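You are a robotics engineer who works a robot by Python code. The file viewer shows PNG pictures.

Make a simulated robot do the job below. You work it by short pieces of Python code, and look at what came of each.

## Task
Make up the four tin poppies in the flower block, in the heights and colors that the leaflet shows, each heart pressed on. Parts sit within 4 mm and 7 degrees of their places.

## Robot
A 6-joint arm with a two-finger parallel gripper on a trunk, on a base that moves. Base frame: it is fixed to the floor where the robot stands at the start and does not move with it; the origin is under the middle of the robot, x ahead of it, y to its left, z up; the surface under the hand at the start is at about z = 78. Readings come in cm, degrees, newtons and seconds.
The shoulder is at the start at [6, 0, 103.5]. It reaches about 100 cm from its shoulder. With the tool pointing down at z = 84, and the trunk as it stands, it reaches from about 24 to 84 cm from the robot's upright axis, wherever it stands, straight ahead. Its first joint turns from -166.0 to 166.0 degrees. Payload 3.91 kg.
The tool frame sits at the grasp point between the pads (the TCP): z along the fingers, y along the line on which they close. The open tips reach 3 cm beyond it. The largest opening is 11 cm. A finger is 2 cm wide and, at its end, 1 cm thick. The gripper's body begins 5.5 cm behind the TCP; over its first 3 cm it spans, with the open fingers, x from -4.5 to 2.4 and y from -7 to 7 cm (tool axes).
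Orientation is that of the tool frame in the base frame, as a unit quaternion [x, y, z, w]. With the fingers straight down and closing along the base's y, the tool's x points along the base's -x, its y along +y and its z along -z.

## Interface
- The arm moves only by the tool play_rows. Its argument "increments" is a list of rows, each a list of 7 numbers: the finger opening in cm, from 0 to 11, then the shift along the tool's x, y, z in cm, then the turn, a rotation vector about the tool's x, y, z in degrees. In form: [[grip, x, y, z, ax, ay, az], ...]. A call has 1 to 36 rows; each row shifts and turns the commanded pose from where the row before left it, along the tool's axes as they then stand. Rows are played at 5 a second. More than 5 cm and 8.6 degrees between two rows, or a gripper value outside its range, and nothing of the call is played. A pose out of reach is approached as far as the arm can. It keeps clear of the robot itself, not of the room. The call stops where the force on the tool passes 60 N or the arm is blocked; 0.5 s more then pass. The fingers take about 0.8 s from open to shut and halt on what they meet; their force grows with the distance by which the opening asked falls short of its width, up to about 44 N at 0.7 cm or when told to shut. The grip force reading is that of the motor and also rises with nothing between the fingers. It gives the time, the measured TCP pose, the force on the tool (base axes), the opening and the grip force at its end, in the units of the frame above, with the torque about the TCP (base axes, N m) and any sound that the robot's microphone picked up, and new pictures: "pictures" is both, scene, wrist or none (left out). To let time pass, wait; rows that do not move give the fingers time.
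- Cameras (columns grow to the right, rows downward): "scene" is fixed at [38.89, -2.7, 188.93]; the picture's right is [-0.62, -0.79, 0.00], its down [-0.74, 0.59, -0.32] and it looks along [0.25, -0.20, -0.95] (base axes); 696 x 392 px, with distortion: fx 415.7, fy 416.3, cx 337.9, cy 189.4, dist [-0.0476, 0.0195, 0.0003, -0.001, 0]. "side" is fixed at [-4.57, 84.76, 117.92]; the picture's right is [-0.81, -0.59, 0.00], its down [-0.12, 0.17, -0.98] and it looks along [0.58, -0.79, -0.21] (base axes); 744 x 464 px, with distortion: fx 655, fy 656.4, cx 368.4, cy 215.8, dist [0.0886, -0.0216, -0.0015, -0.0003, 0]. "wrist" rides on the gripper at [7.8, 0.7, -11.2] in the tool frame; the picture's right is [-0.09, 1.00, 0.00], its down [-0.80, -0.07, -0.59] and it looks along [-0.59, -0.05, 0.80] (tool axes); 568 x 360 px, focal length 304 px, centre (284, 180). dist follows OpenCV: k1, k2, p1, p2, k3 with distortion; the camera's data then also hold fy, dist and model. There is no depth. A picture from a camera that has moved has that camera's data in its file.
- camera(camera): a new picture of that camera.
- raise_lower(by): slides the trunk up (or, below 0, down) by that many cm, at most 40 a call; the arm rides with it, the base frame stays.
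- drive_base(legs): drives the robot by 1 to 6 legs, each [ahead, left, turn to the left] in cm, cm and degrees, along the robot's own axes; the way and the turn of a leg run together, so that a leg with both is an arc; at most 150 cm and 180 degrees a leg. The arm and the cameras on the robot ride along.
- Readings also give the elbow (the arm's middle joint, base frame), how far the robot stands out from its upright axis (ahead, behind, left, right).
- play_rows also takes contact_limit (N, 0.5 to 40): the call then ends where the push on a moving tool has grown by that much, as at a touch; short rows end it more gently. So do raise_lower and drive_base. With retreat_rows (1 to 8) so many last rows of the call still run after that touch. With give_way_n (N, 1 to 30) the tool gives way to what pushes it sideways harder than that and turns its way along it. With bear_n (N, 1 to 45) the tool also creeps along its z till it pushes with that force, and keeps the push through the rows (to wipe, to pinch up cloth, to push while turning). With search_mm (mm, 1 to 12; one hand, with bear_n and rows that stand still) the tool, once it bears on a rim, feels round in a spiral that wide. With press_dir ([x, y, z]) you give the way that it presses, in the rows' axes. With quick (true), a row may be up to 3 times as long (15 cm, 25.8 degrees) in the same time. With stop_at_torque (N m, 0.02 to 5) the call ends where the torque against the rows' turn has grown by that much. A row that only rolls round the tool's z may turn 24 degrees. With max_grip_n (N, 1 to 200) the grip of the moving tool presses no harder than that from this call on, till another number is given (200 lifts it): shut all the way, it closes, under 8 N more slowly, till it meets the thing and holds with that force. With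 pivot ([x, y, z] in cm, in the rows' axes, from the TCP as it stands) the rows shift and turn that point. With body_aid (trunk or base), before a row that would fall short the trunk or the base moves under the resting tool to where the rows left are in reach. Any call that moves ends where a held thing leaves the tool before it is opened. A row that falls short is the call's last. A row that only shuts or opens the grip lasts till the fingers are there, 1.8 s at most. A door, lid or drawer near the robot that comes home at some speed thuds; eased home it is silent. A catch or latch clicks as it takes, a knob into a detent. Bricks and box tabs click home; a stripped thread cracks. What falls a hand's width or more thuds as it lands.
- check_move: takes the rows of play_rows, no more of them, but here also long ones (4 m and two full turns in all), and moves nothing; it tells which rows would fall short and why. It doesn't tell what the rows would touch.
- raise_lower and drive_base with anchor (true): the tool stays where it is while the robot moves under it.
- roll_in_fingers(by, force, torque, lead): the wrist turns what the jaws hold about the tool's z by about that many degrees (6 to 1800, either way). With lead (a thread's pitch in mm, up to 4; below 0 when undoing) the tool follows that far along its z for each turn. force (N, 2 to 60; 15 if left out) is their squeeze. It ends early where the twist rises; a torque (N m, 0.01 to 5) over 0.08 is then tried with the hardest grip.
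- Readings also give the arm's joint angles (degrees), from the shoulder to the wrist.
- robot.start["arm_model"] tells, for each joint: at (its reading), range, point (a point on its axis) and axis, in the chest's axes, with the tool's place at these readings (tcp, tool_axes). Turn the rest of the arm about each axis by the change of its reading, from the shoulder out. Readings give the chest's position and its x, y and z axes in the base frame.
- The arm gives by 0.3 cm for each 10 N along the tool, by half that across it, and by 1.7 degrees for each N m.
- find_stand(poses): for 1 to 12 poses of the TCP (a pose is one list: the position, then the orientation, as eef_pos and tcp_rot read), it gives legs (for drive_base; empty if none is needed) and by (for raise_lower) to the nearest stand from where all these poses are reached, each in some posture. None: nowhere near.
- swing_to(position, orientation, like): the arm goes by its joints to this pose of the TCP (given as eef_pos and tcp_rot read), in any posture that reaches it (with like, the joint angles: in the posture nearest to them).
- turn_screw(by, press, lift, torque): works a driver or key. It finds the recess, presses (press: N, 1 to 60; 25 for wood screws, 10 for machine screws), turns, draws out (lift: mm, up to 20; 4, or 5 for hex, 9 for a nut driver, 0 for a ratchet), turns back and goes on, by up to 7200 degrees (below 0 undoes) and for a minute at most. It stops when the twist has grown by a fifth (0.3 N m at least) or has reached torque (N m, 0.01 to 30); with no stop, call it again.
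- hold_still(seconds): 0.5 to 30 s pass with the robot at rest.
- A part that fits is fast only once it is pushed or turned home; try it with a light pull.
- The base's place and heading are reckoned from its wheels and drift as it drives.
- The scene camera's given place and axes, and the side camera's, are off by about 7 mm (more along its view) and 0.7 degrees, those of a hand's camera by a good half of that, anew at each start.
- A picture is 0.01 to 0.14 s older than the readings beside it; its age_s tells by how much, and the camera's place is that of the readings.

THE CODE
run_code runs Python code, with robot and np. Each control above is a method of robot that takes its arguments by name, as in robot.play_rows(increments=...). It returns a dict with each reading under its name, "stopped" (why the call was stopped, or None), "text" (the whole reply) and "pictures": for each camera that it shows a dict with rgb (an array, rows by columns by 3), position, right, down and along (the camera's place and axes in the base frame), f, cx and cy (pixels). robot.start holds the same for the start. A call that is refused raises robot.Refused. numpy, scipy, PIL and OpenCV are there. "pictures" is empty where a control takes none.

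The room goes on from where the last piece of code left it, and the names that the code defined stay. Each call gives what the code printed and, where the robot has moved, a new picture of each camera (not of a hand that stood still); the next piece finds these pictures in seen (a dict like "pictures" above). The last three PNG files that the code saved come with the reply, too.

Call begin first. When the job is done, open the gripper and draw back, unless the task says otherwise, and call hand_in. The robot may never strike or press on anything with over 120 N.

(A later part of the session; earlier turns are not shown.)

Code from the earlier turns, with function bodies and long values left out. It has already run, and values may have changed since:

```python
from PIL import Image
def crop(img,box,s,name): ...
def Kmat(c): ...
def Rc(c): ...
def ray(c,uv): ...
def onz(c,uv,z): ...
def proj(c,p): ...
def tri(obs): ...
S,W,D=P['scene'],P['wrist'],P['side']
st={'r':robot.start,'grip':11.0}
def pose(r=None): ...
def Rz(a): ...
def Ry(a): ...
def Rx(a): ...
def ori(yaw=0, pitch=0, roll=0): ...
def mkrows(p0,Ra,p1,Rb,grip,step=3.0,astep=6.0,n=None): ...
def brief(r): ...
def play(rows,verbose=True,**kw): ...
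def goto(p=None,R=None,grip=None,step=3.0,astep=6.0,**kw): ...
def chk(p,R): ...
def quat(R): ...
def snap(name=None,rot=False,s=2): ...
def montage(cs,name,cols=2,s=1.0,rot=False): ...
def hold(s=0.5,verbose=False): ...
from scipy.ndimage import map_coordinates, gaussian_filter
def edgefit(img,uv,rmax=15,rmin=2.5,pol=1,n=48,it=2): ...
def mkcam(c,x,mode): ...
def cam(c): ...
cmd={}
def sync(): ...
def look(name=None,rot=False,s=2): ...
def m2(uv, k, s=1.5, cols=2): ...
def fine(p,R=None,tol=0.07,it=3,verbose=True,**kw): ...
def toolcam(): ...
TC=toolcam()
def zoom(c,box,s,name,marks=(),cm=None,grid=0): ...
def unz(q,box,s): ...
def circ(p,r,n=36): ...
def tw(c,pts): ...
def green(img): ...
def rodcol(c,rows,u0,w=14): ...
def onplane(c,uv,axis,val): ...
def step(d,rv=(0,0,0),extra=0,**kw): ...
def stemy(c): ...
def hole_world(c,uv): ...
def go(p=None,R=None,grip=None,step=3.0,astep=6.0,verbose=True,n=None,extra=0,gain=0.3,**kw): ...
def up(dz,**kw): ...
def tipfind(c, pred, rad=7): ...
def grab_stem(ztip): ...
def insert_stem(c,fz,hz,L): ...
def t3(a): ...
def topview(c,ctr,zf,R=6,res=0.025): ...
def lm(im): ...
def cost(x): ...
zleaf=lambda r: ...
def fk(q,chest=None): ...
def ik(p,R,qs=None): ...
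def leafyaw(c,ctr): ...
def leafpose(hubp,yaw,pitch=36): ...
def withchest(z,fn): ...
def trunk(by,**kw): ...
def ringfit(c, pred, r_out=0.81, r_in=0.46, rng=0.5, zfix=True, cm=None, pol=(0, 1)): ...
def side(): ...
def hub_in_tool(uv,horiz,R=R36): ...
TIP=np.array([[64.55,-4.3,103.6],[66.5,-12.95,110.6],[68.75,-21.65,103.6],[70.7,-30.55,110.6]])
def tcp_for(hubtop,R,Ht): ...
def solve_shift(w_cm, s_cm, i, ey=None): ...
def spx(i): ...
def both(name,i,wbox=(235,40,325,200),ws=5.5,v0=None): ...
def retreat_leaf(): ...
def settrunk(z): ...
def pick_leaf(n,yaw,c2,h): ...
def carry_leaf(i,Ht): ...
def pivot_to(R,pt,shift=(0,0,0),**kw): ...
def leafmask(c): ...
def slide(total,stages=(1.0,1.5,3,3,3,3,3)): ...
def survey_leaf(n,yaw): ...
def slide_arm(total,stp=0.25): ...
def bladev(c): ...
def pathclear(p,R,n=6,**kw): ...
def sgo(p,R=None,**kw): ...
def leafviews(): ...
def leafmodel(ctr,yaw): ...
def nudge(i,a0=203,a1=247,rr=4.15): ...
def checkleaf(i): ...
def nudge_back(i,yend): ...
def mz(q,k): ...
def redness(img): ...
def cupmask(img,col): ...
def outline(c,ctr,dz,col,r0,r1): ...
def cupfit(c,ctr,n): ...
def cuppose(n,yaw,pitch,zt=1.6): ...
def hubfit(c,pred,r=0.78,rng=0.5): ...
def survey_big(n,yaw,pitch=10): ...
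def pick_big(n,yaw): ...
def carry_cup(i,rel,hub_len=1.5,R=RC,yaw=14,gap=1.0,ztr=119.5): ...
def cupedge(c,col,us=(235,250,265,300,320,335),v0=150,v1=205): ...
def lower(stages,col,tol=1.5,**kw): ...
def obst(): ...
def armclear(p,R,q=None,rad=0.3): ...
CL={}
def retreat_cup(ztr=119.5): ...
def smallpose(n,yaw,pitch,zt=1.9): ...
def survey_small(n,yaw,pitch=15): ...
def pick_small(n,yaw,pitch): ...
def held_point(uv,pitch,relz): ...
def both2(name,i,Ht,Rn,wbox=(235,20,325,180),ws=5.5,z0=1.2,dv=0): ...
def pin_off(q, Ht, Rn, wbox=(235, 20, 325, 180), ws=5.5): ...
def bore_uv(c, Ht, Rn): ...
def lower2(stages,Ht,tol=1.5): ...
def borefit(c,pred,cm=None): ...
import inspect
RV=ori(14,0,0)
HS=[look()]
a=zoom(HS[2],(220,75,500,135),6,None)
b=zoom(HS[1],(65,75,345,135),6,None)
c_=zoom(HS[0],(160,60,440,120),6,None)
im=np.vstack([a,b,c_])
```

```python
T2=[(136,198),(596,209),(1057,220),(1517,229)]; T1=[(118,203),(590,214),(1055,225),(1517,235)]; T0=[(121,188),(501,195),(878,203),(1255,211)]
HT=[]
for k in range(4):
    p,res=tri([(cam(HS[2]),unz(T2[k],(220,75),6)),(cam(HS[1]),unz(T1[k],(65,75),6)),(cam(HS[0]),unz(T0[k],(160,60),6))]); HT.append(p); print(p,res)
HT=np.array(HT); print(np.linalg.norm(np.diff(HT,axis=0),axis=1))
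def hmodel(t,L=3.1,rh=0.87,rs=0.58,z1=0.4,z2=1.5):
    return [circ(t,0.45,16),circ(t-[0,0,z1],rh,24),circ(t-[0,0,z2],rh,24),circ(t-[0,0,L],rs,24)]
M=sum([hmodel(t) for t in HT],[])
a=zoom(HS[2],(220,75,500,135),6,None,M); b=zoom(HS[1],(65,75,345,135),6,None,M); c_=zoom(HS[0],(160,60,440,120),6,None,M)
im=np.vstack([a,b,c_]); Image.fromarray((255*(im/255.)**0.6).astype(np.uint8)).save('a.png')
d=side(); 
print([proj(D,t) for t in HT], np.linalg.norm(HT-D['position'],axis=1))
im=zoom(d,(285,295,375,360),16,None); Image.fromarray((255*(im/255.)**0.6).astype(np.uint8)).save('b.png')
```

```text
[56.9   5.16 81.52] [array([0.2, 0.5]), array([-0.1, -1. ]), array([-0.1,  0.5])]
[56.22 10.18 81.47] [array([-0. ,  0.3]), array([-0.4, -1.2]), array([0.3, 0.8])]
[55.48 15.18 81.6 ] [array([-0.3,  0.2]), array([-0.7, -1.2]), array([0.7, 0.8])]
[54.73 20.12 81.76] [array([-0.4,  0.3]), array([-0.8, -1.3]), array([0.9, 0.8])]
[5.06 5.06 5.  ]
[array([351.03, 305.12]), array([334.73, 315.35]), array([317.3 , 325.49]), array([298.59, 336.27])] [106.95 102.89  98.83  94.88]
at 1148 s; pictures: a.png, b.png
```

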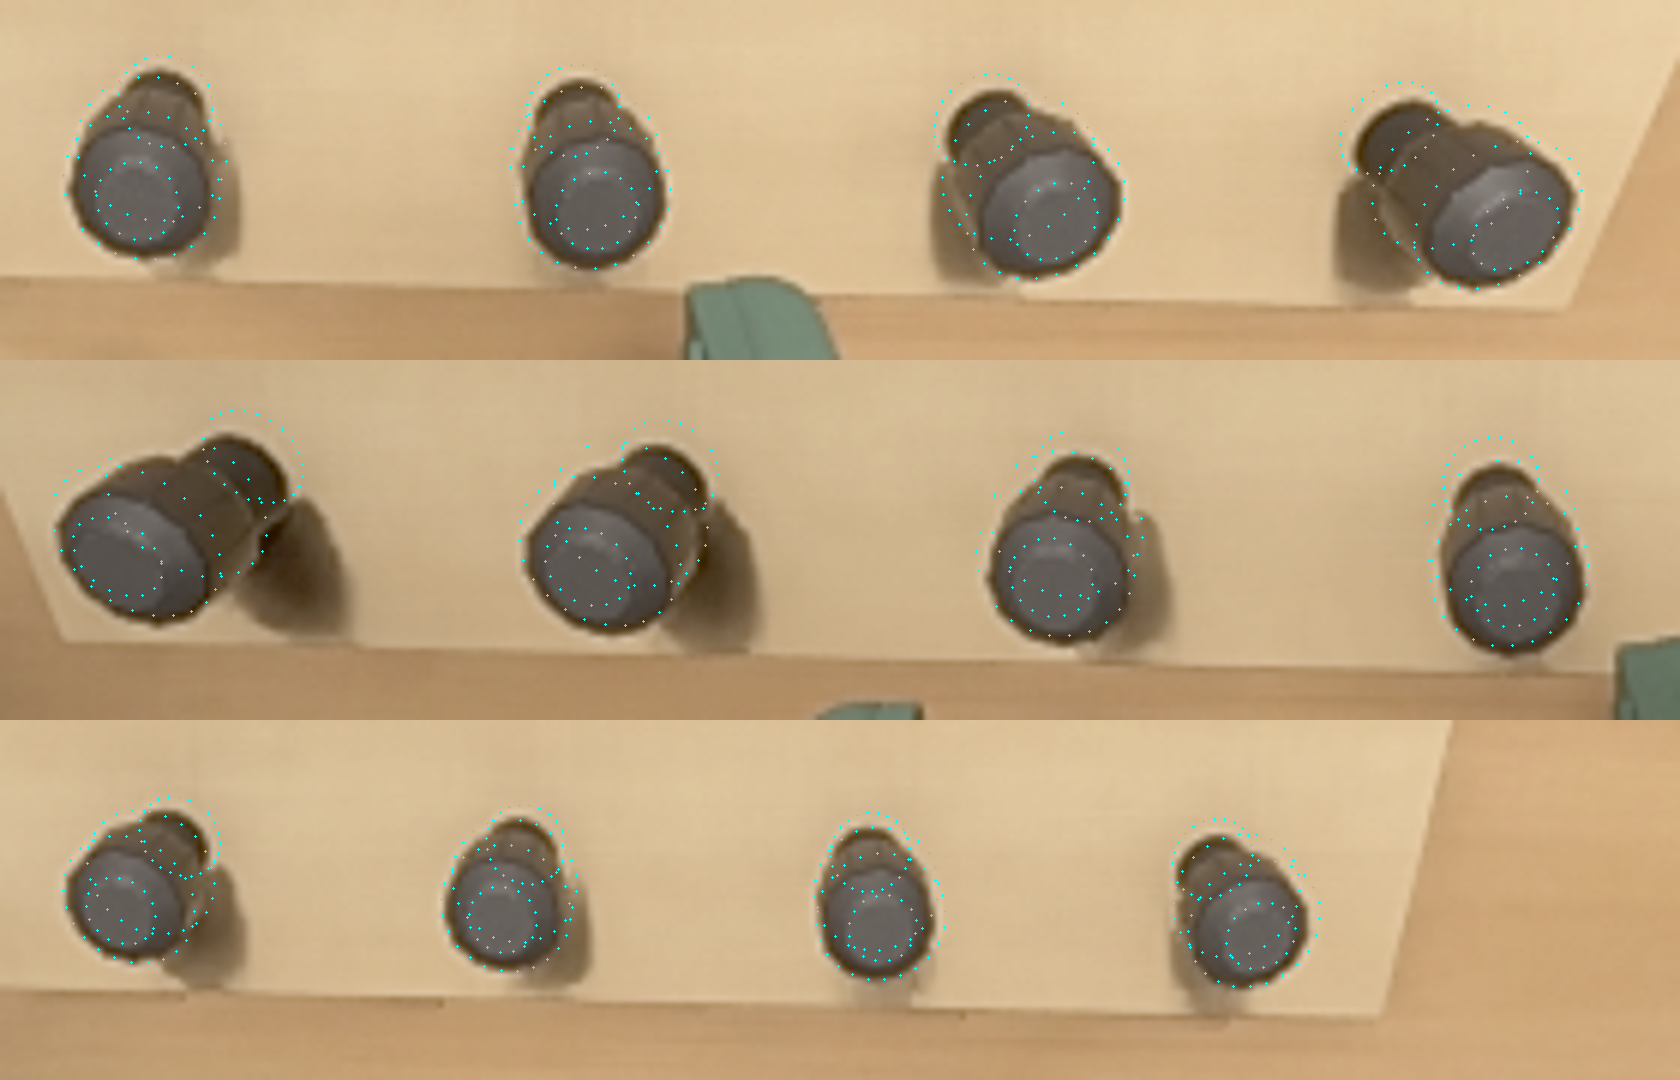

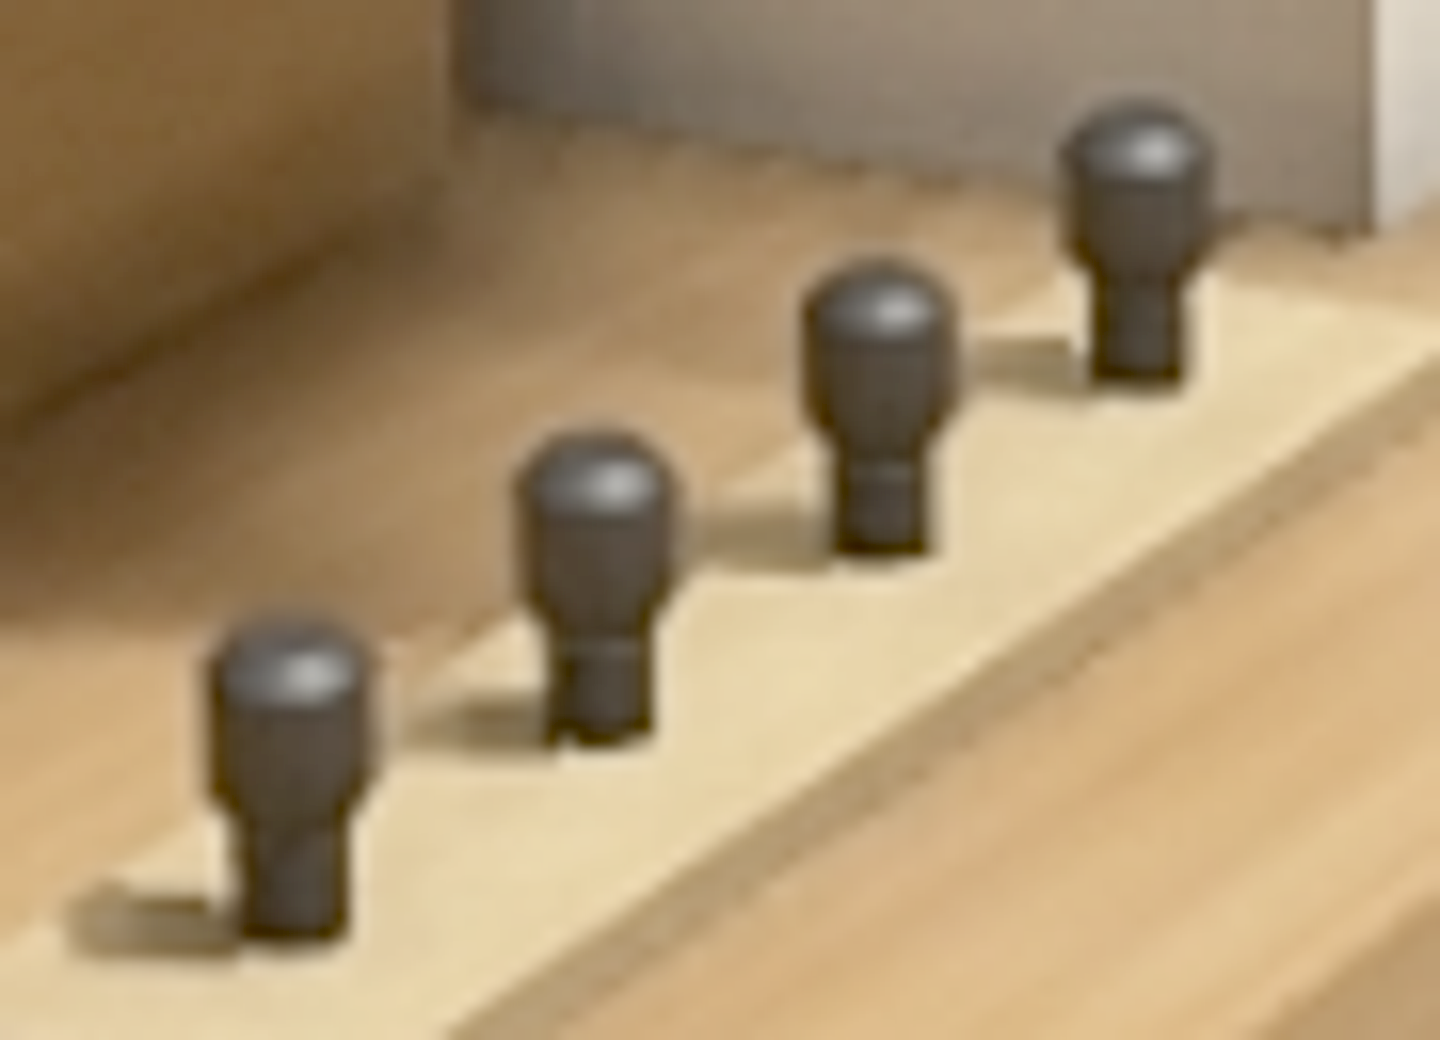

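```python
HZ=81.58
HT[:,2]=HZ
def hmodel(t,L=2.85,rh=0.8,rs=0.53,z1=0.35,z2=1.35,up=np.array([0,0,1.])):
    t=np.array(t,float); return [circ(t,0.42,16),circ(t-up*z1,rh,24),circ(t-up*z2,rh,24),circ(t-up*L,rs,24)]
def hfit(c,pred):
    # fit the dome's outline (far half) and the flat top by edge strength
    from scipy.ndimage import map_coordinates
    g=gaussian_filter(np.log(c['rgb'].astype(np.float32)[...,0]+15),0.5); cm=cam(c)
    a=np.linspace(0,2*np.pi,72,endpoint=False); e=np.c_[np.cos(a),np.sin(a),0*a]
    v=pred-cm['position']; v[2]=0; v/=np.linalg.norm(v); far=(e@v)>-0.05
    def sc(t):
        def G(P): u=proj(cm,P); return map_coordinates(g,[u[:,1],u[:,0]],order=1)
        o=t-[0,0,0.35]; s=(G(o+e[far]*0.87)-G(o+e[far]*0.73)).mean()
        return s
    best=max(((sc(pred+[dx,dy,0]),dx,dy) for dx in np.arange(-.5,.51,.05) for dy in np.arange(-.5,.51,.05)))
    p=pred+[best[1],best[2],0]
    best=max(((sc(p+[dx,dy,0]),dx,dy) for dx in np.arange(-.05,.051,.01) for dy in np.arange(-.05,.051,.01)))
    return p+[best[1],best[2],0],best[0]
HB=(240,85,320,175)
def hshow(cs,ts,name):
    im=np.hstack([zoom(c,HB,7,None,hmodel(t)) for c,t in zip(cs,ts)]); Image.fromarray((255*(im/255.)**0.6).astype(np.uint8)).save(name)
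k=3
sgo([*HT[k][:2],88],RV,grip=3.0); sgo([*HT[k][:2],85.3],RV)
c=look(); t,s_=hfit(c,HT[k].copy()); print(t,s_,(t-c['tp'])@c['tR'], (t-cmd['p'])@cmd['R']); hshow([c],[t],'a.png')
```

```text
t1150 p [54.88 20.28 88.11] err [0.15 0.16 0.11] [-0.01  0.11 -0.22] F [ 0.   0.2 -0.3] op 3.56 0.0  
t1150 p [54.8  20.14 85.48] err [0.07 0.02 0.18] [-0.26  0.2  -0.11] F [-0.2 -0.6 -0.6] op 2.97 0.0  
[55.04 20.14 81.58] 0.7974838 [-0.29 -0.07  3.9 ] [-0.28 -0.06  3.77]
at 1151 s; pictures: scene, wrist, side, a.png
```

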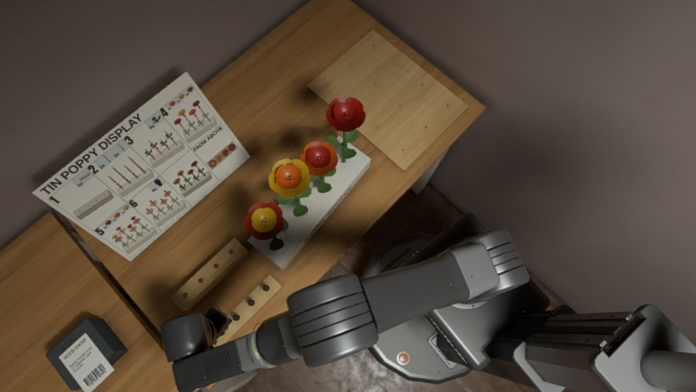

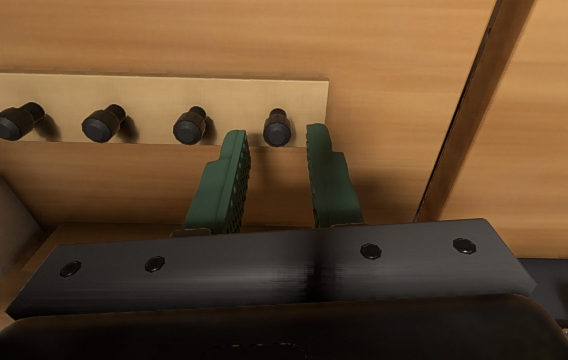

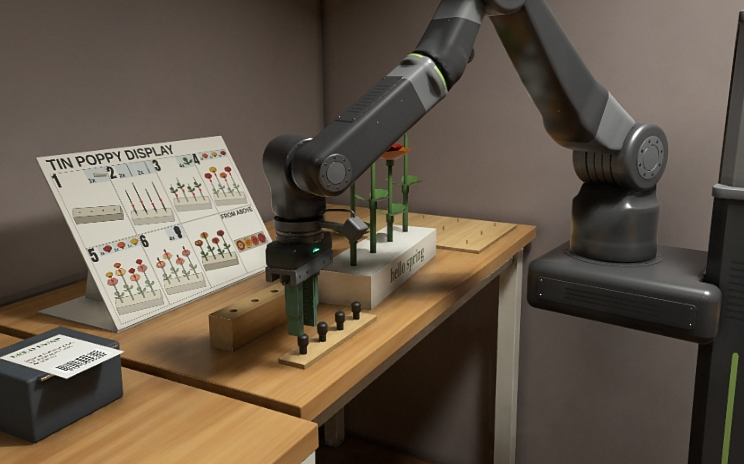

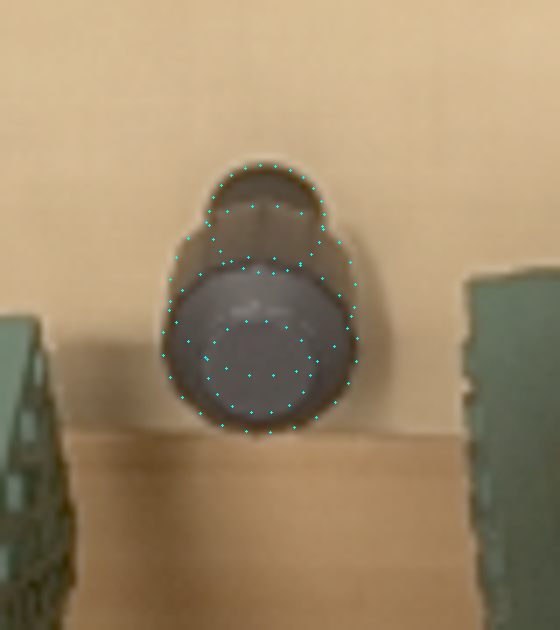

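```python
dd=t-c['tp']; step([dd[0],dd[1],0]); c1=look(); t1,_=hfit(c1,t.copy()); print((t1-c1['tp'])@c1['tR'])
go(cmd['p']+[0,0,83.2-cmd['p'][2]],step=0.7,contact_limit=3,extra=1)
c2=look(); t2,_=hfit(c2,t1.copy()); print(t2,(t2-c2['tp'])@c2['tR']); hshow([c1,c2],[t1,t2],'a.png')
im=zoom(side(),(275,305,335,365),14,None); Image.fromarray((255*(im/255.)**0.6).astype(np.uint8)).save('b.png')
```

```text
[0.03 0.03 3.6 ]
t1153 p [54.9  20.11 82.96] err [-0.14  0.   -0.24] [-0.26  0.2  -0.11] F [ 0.2 -0.1 -0.2] op 2.97 0.1  
[54.96 20.15 81.58] [-0.07  0.04  1.4 ]
at 1154 s; pictures: scene, wrist, side, a.png, b.png
```

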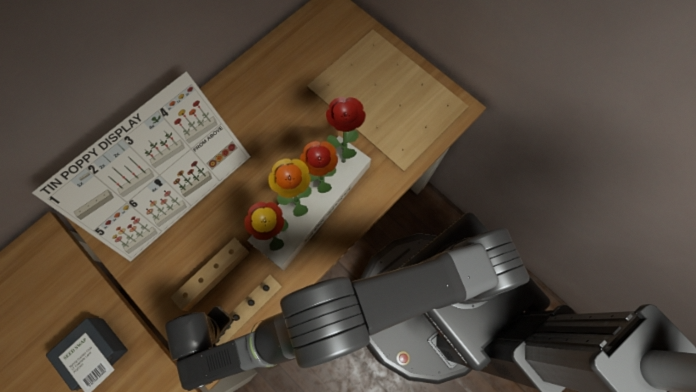

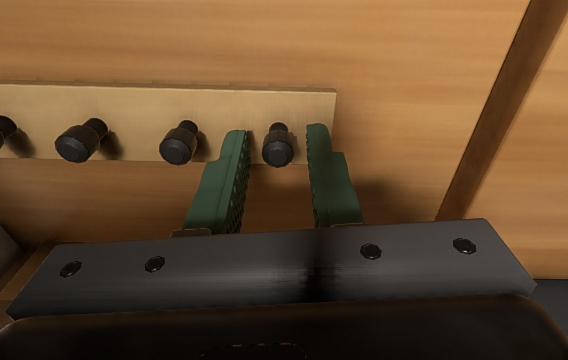

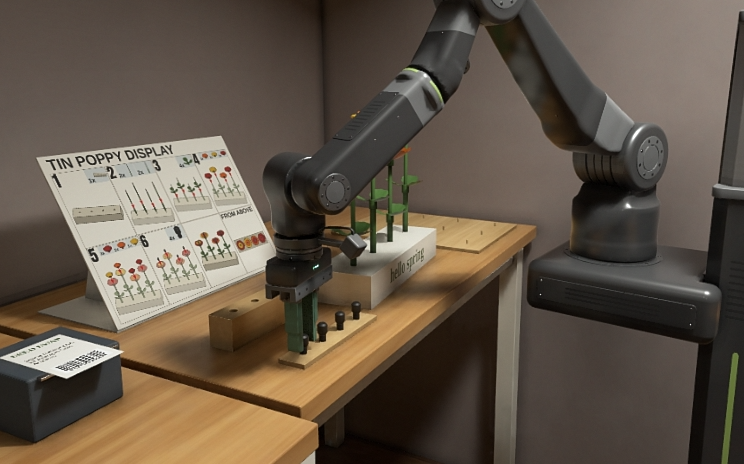

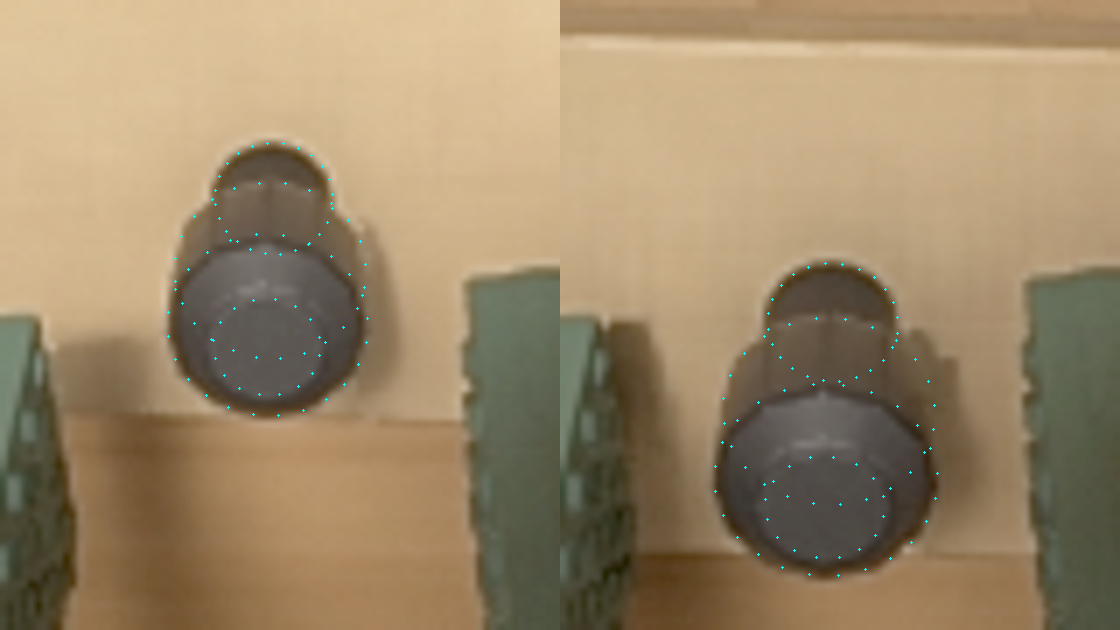

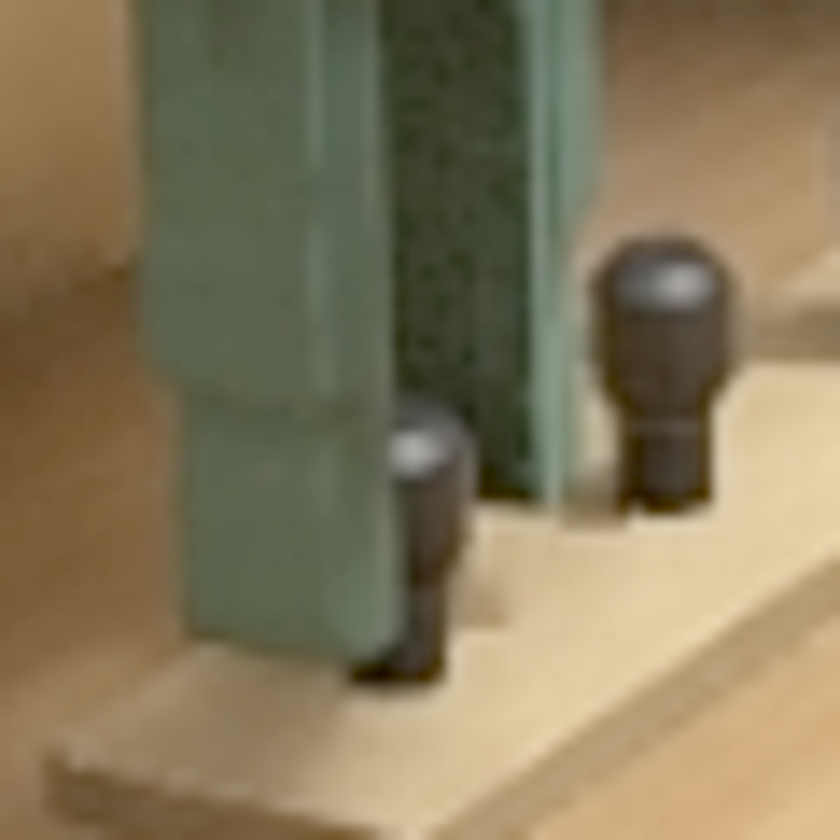

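```python
go(grip=0,extra=6,max_grip_n=15)
c3=look(); t3,_=hfit(c3,t2.copy()); print((t3-c3['tp'])@c3['tR'])
up(1.5,step=0.4,contact_limit=6); up(2.5,step=1)
go(grip=0,extra=5,max_grip_n=200)
c4=look(); p4=c4['tp']+c4['tR']@((t3-c3['tp'])@c3['tR']); t4,_=hfit(c4,p4.copy()); print((t4-c4['tp'])@c4['tR'])
hshow([c3,c4],[t3,t4],'a.png')
im=zoom(side(),(275,290,335,365),12,None); Image.fromarray((255*(im/255.)**0.6).astype(np.uint8)).save('b.png')
```

```text
t1156 p [54.88 20.11 82.97] err [-0.12  0.   -0.16] [-0.13  0.1   0.01] F [ 0.8 -0.8  1.6] op 1.48 12.2  
[-0.05 -0.05  1.39]
t1158 p [55.02 19.95 84.35] err [ 0.02 -0.16 -0.28] [-0.13  0.1   0.01] F [-1.1 -0.2 -0.1] op 1.48 12.3  
t1159 p [55.07 20.21 87.02] err [ 0.07  0.1  -0.11] [-0.13  0.1   0.01] F [-0.7 -0.4  0.6] op 1.48 12.8  
t1160 p [55.03 20.23 87.  ] err [ 0.01  0.09 -0.1 ] [-0.26  0.2   0.01] F [ 0.3 -0.2 -0.6] op 1.43 37.8  
[-0.05 -0.06  1.39]
at 1161 s; pictures: scene, wrist, side, a.png, b.png
```

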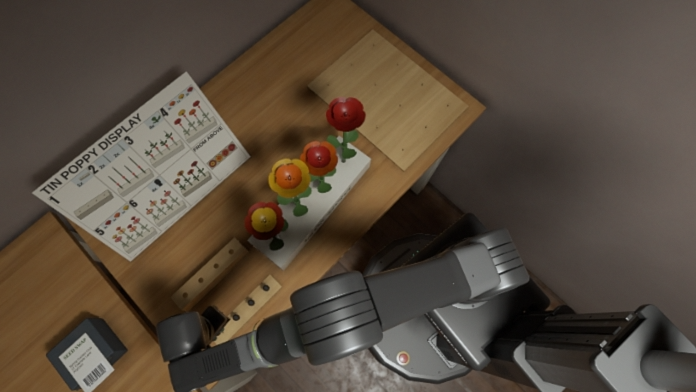

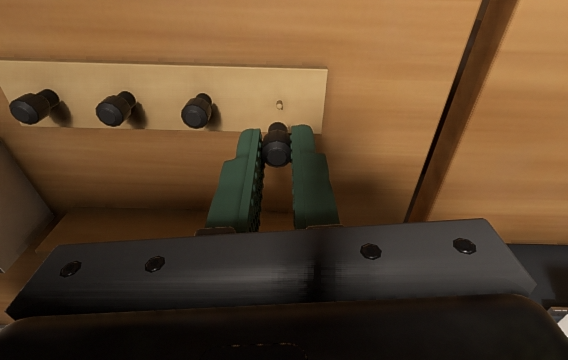

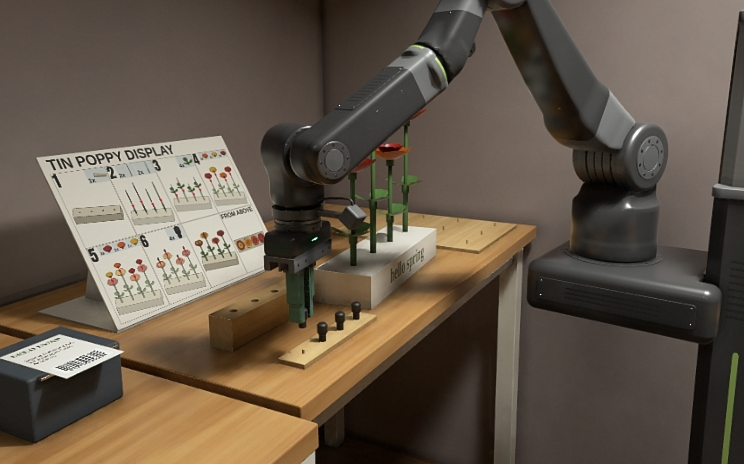

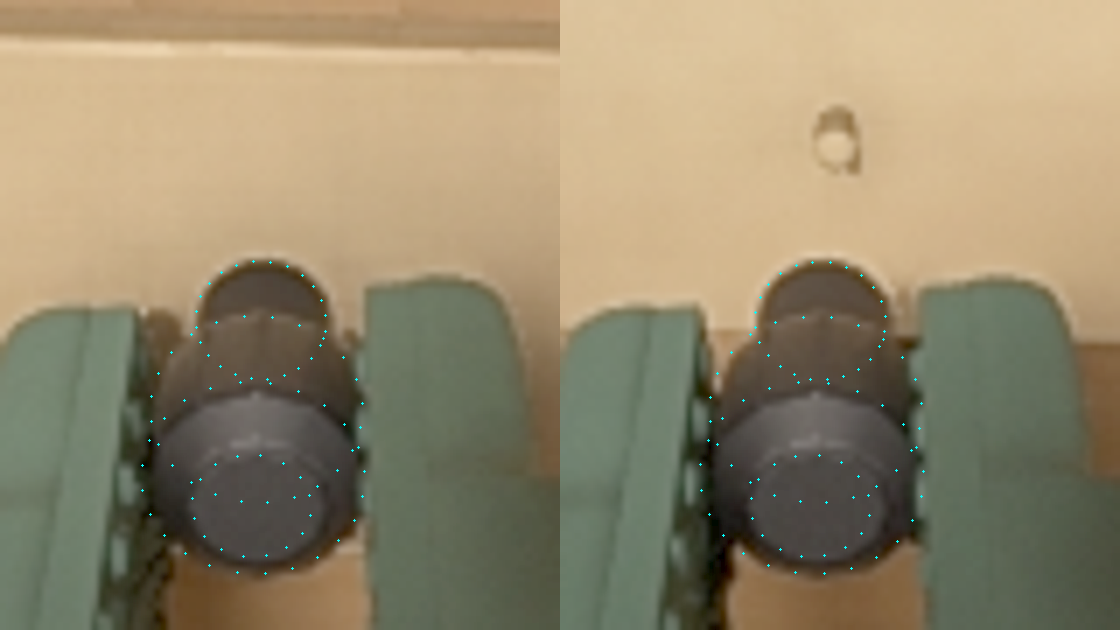

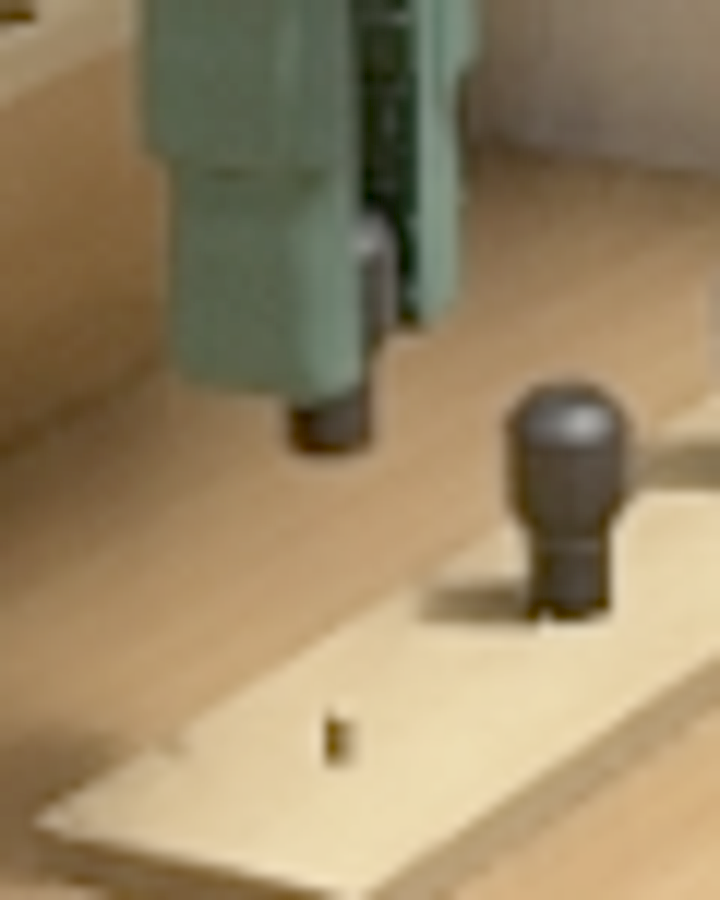

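```python
Hb=np.array([-0.05,-0.05,4.25])
def both3(name,i,Hb,wbox=(245,55,310,170),ws=8):
    c=look(); d=side(); u=proj(D,TIP[i])+[3.5,1]
    sb=(int(u[0])-25,int(u[1])-40,int(u[0])+25,int(u[1])+40)
    gap=cmd['p'][2]-Hb[2]-TIP[i][2]
    pts=np.array([Hb+[0,0,z] for z in np.arange(0,8,0.5)])
    tc=lambda p,r,n=20: np.array([p+[r*np.cos(a),r*np.sin(a),0] for a in np.linspace(0,2*np.pi,n,endpoint=False)])
    a=zoom(c,wbox,ws,None,[proj(TC,tc(Hb,0.53)),proj(TC,tc(Hb+[0,0,gap+0.95],0.62,28)),proj(TC,np.array([Hb+[0,0,gap+0.1]]))]); b=zoom(d,sb,11.5,None)
    H=max(len(a),len(b)); pad=lambda x: np.pad(x,((0,H-len(x)),(0,0),(0,0)))
    im=np.hstack([pad(a),pad(b)]); im=(255*(im/255.)**0.7).astype(np.uint8); Image.fromarray(im).save(name); print('gap',round(gap,2)); return c,d
def carry_heart(i,Hb,R,gap=2.5):
    z=max(TIP[i][2]+Hb[2]+gap+2,118.5 if i else 112)
    sgo([cmd['p'][0]-0.0,cmd['p'][1],92],cmd['R']); sgo([55,12,z],R)
    tgt=TIP[i]+[0,0,gap]-R@Hb
    sgo([tgt[0],tgt[1],z],R); print(armclear(tgt-[0,0,gap+1],R)); sgo(tgt,R,step=2)
carry_heart(0,Hb,RV); c,d=both3('a.png',0,Hb)
```

```text
t1162 p [55.06 20.25 92.  ] err [0.04 0.11 0.  ] [-0.48  0.17  0.14] F [0.  0.4 0.4] op 1.43 38.1  
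t1164 p [ 55.03  11.83 111.94] err [ 0.03 -0.17 -0.11] [-0.36  0.07 -0.11] F [-0.3  0.4 -0.9] op 1.43 38.3  
t1166 p [ 64.67  -4.28 112.03] err [ 0.17 -0.03 -0.02] [-0.14  0.21  0.01] F [ 0.2 -1.2  0.6] op 1.43 37.9  
(array([-49.,  26.,   0.,  83.,   0.,  70.,  35.]), np.float64(0.0), {'fore': 14.9, 'wr': 12.1, 'w2': 6.4, 'body': 0.9, 'back': 3.9, 'cam': 6.8})
t1166 p [ 64.5   -4.02 109.87] err [ 0.    0.23 -0.18] [-0.26  0.2   0.01] F [-0.9  0.8  0.4] op 1.43 38.2  
gap 2.5
at 1167 s; pictures: scene, wrist, side, a.png
```

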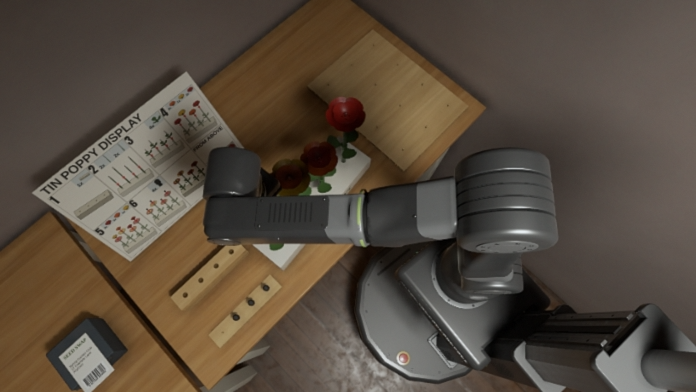

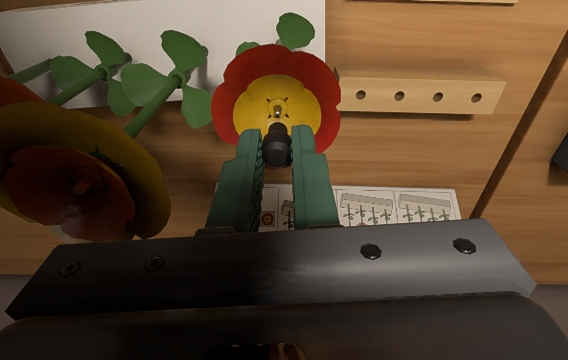

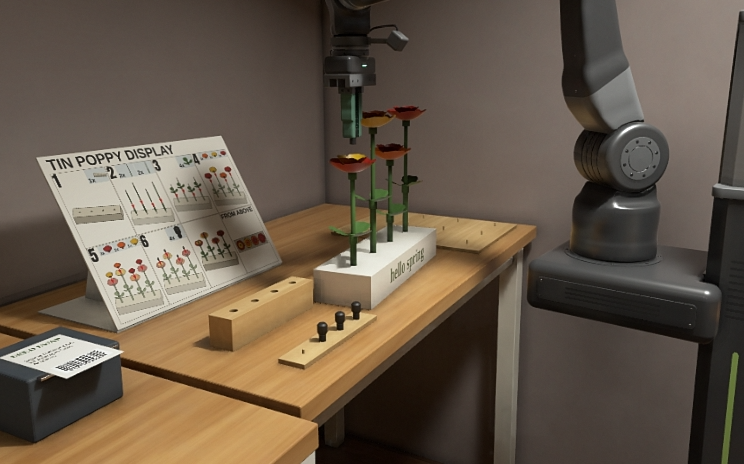

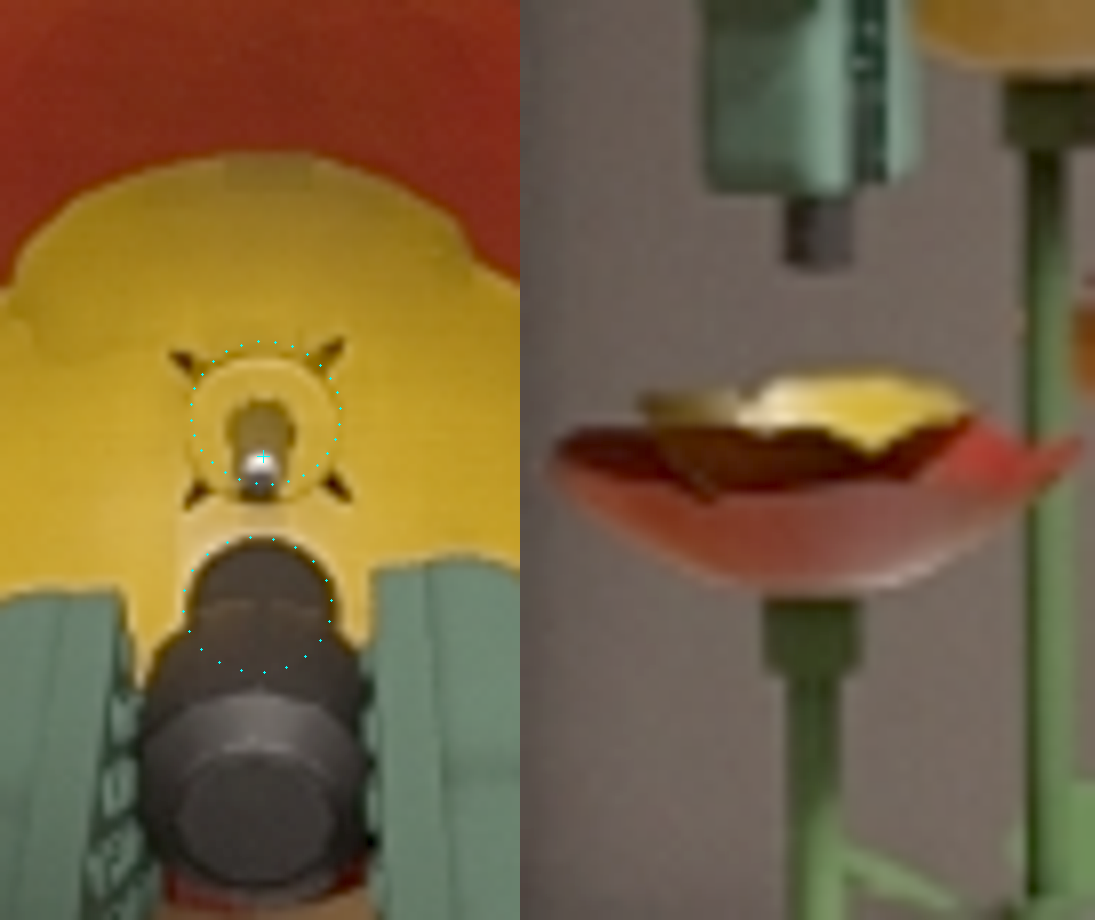

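```python
Hb=np.array([-0.05,-0.03,4.25])
step([0.13,-0.02,0]); trunk(-1.2,contact_limit=3); c,d=both3('a.png',0,Hb)
```

```text
trunk -1.2 p [ 64.61  -4.11 108.66] err [-0.02  0.16 -0.19] F [1.2, -0.5, 0.3] chest [23.12, -35.19, 102.01] 
gap 1.3
at 1169 s; pictures: scene, wrist, side, a.png
```

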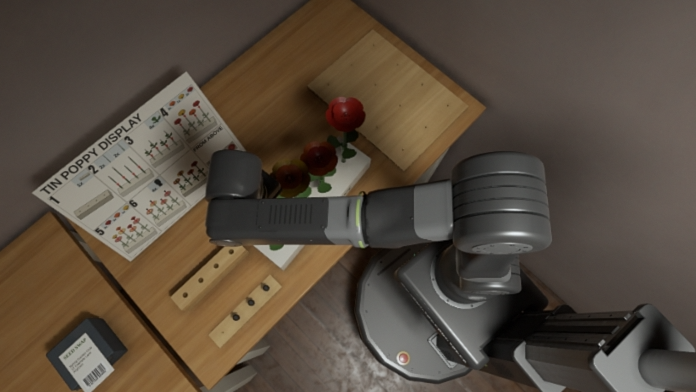

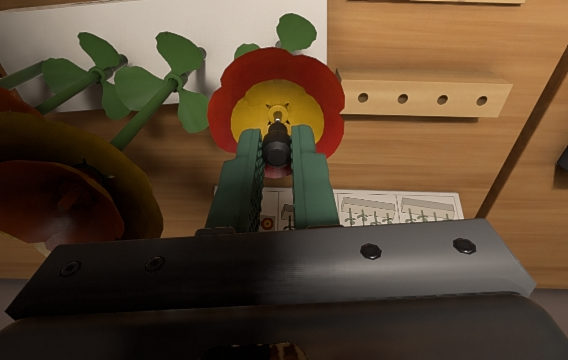

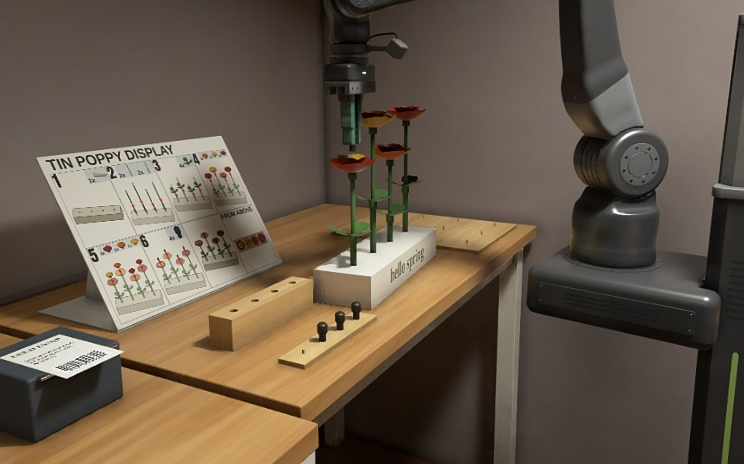

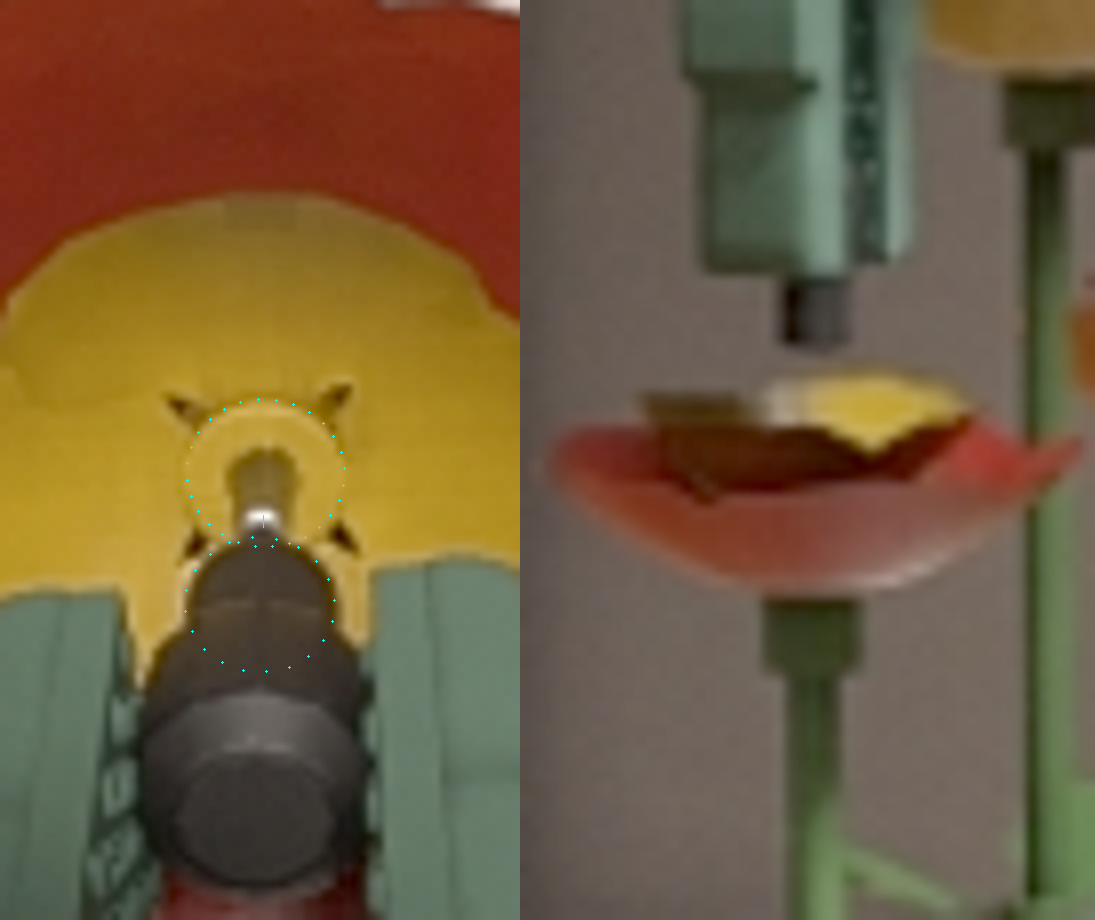

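```python
def snd(r): return [l for l in r['text'].split('\n') if 'sound' in l.lower() or 'heard' in l or 'microphone' in l or 'click' in l]
def dstep(s_,lim=30):
    r=robot.raise_lower(by=-float(s_),contact_limit=lim); cmd['p']=cmd['p']-[0,0,s_]; st['r']=r; s1=snd(r)
    r2=robot.hold_still(seconds=0.5); st['r']=r2; p=pose()[0]
    print('cmd gap %.2f meas gap %.2f'%(cmd['p'][2]-Hb[2]-TIP[I][2],p[2]-Hb[2]-TIP[I][2]),'F',r2['force'],'op',r2['opening'],(r['stopped'] or '')[:40],s1,snd(r2))
    return np.array(r2['force'])
I=0
dstep(0.9,4)
for n in range(8):
    F=dstep(0.2,8)
    if F[2]>3 or np.linalg.norm(F[:2])>2.5: break
c,d=both3('a.png',0,Hb); print(st['r']['text'])
```

```text
cmd gap 0.40 meas gap 0.28 F [-0.5, -0.6, -0.1] op 1.43  [] []
cmd gap 0.20 meas gap 0.11 F [0.1, 0.1, 0.8] op 1.43  [] []
cmd gap -0.00 meas gap -0.13 F [-0.1, -0.4, 0.5] op 1.43  [] []
cmd gap -0.20 meas gap -0.30 F [-0.2, -1.0, -0.5] op 1.43  [] []
cmd gap -0.40 meas gap -0.54 F [-0.2, 0.3, -0.5] op 1.43  [] []
cmd gap -0.60 meas gap -0.65 F [0.8, -1.2, -0.4] op 1.43  [] []
cmd gap -0.80 meas gap -0.96 F [-0.6, 0.4, -1.1] op 1.43  [] []
cmd gap -1.00 meas gap -1.26 F [0.1, 0.0, 0.7] op 1.43  [] []
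cmd gap -1.20 meas gap -1.17 F [-0.2, 0.3, 3.4] op 1.43  ['heard: snap'] []
gap -1.2
t: 1180.9
eef_pos: [64.66, -4.21, 106.38]
tcp_rot: [-0.122, 0.993, -0.001, 0.0]
force: [0.2, 0.3, 4.1]
mean force: [0.23, -0.13, 3.88]
torque: [0.0, -0.05, 0.03]
opening: 1.43
gripper_force: 37.8
joint angles: [-49.1, 24.5, 0.0, 80.2, 0.0, 75.3, 35.1]
elbow: [37.51, -25.27, 140.7]
trunk travel left (down, up): [-41.0, 13.0]
robot x, y, heading: [22.8, -35.29, 0.1]
stands out: [46.6, 28.0, 40.8, 28.0]
chest position: [23.04, -35.32, 99.65]
chest axes: [[1.0, -0.0005, -0.0003], [0.0005, 1.0, -0.0009], [0.0003, 0.0009, 1.0]]
at 1181 s; pictures: scene, wrist, side, a.png
```

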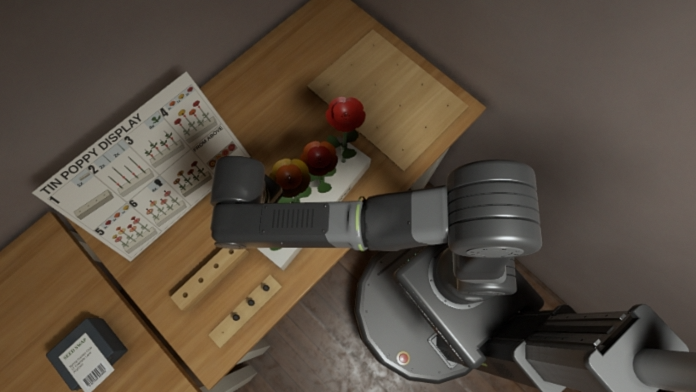

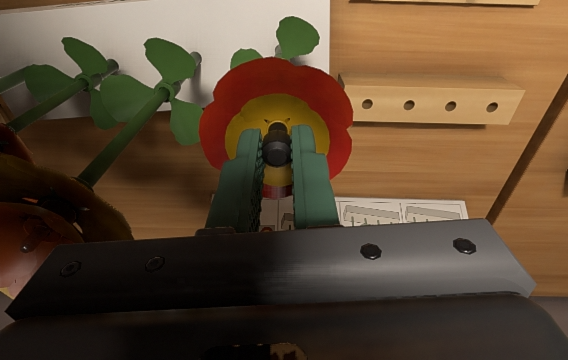

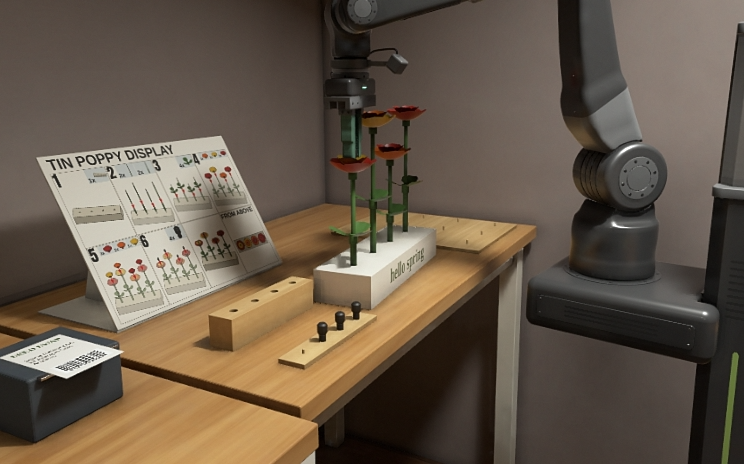

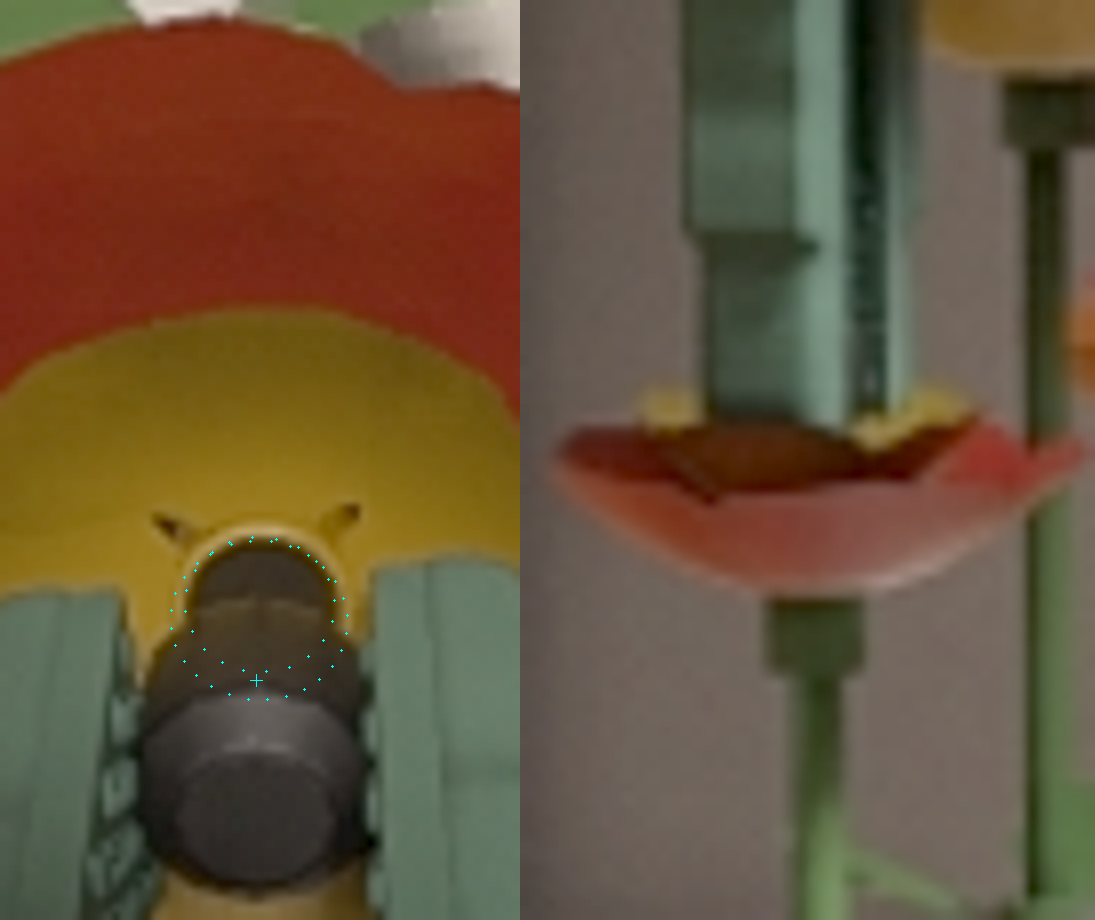

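```python
for n in range(4):
    F=dstep(0.12,15)
    if F[2]>11: break
zc=cmd['p'][2]
c,d0=both3('a.png',0,Hb)
for s_ in (0.35,0.2,0.2):
    F=dstep(-s_,6)
    if F[2]<-3: break
c,d1=both3('b.png',0,Hb)
```

```text
cmd gap -1.32 meas gap -1.17 F [0.8, 0.9, 5.4] op 1.43  [] []
cmd gap -1.44 meas gap -1.20 F [-0.4, 0.4, 8.0] op 1.43  [] []
cmd gap -1.56 meas gap -1.20 F [-0.7, -0.1, 9.2] op 1.43  [] []
cmd gap -1.68 meas gap -1.21 F [-0.3, -0.1, 11.9] op 1.43  [] []
gap -1.68
cmd gap -1.33 meas gap -1.20 F [0.1, 0.4, 4.9] op 1.43  [] []
cmd gap -1.13 meas gap -1.23 F [0.2, -0.2, 1.4] op 1.43  [] []
cmd gap -0.93 meas gap -1.22 F [-0.1, -0.2, -1.1] op 1.43  [] []
gap -0.93
at 1190 s; pictures: scene, wrist, side, a.png, b.png
```

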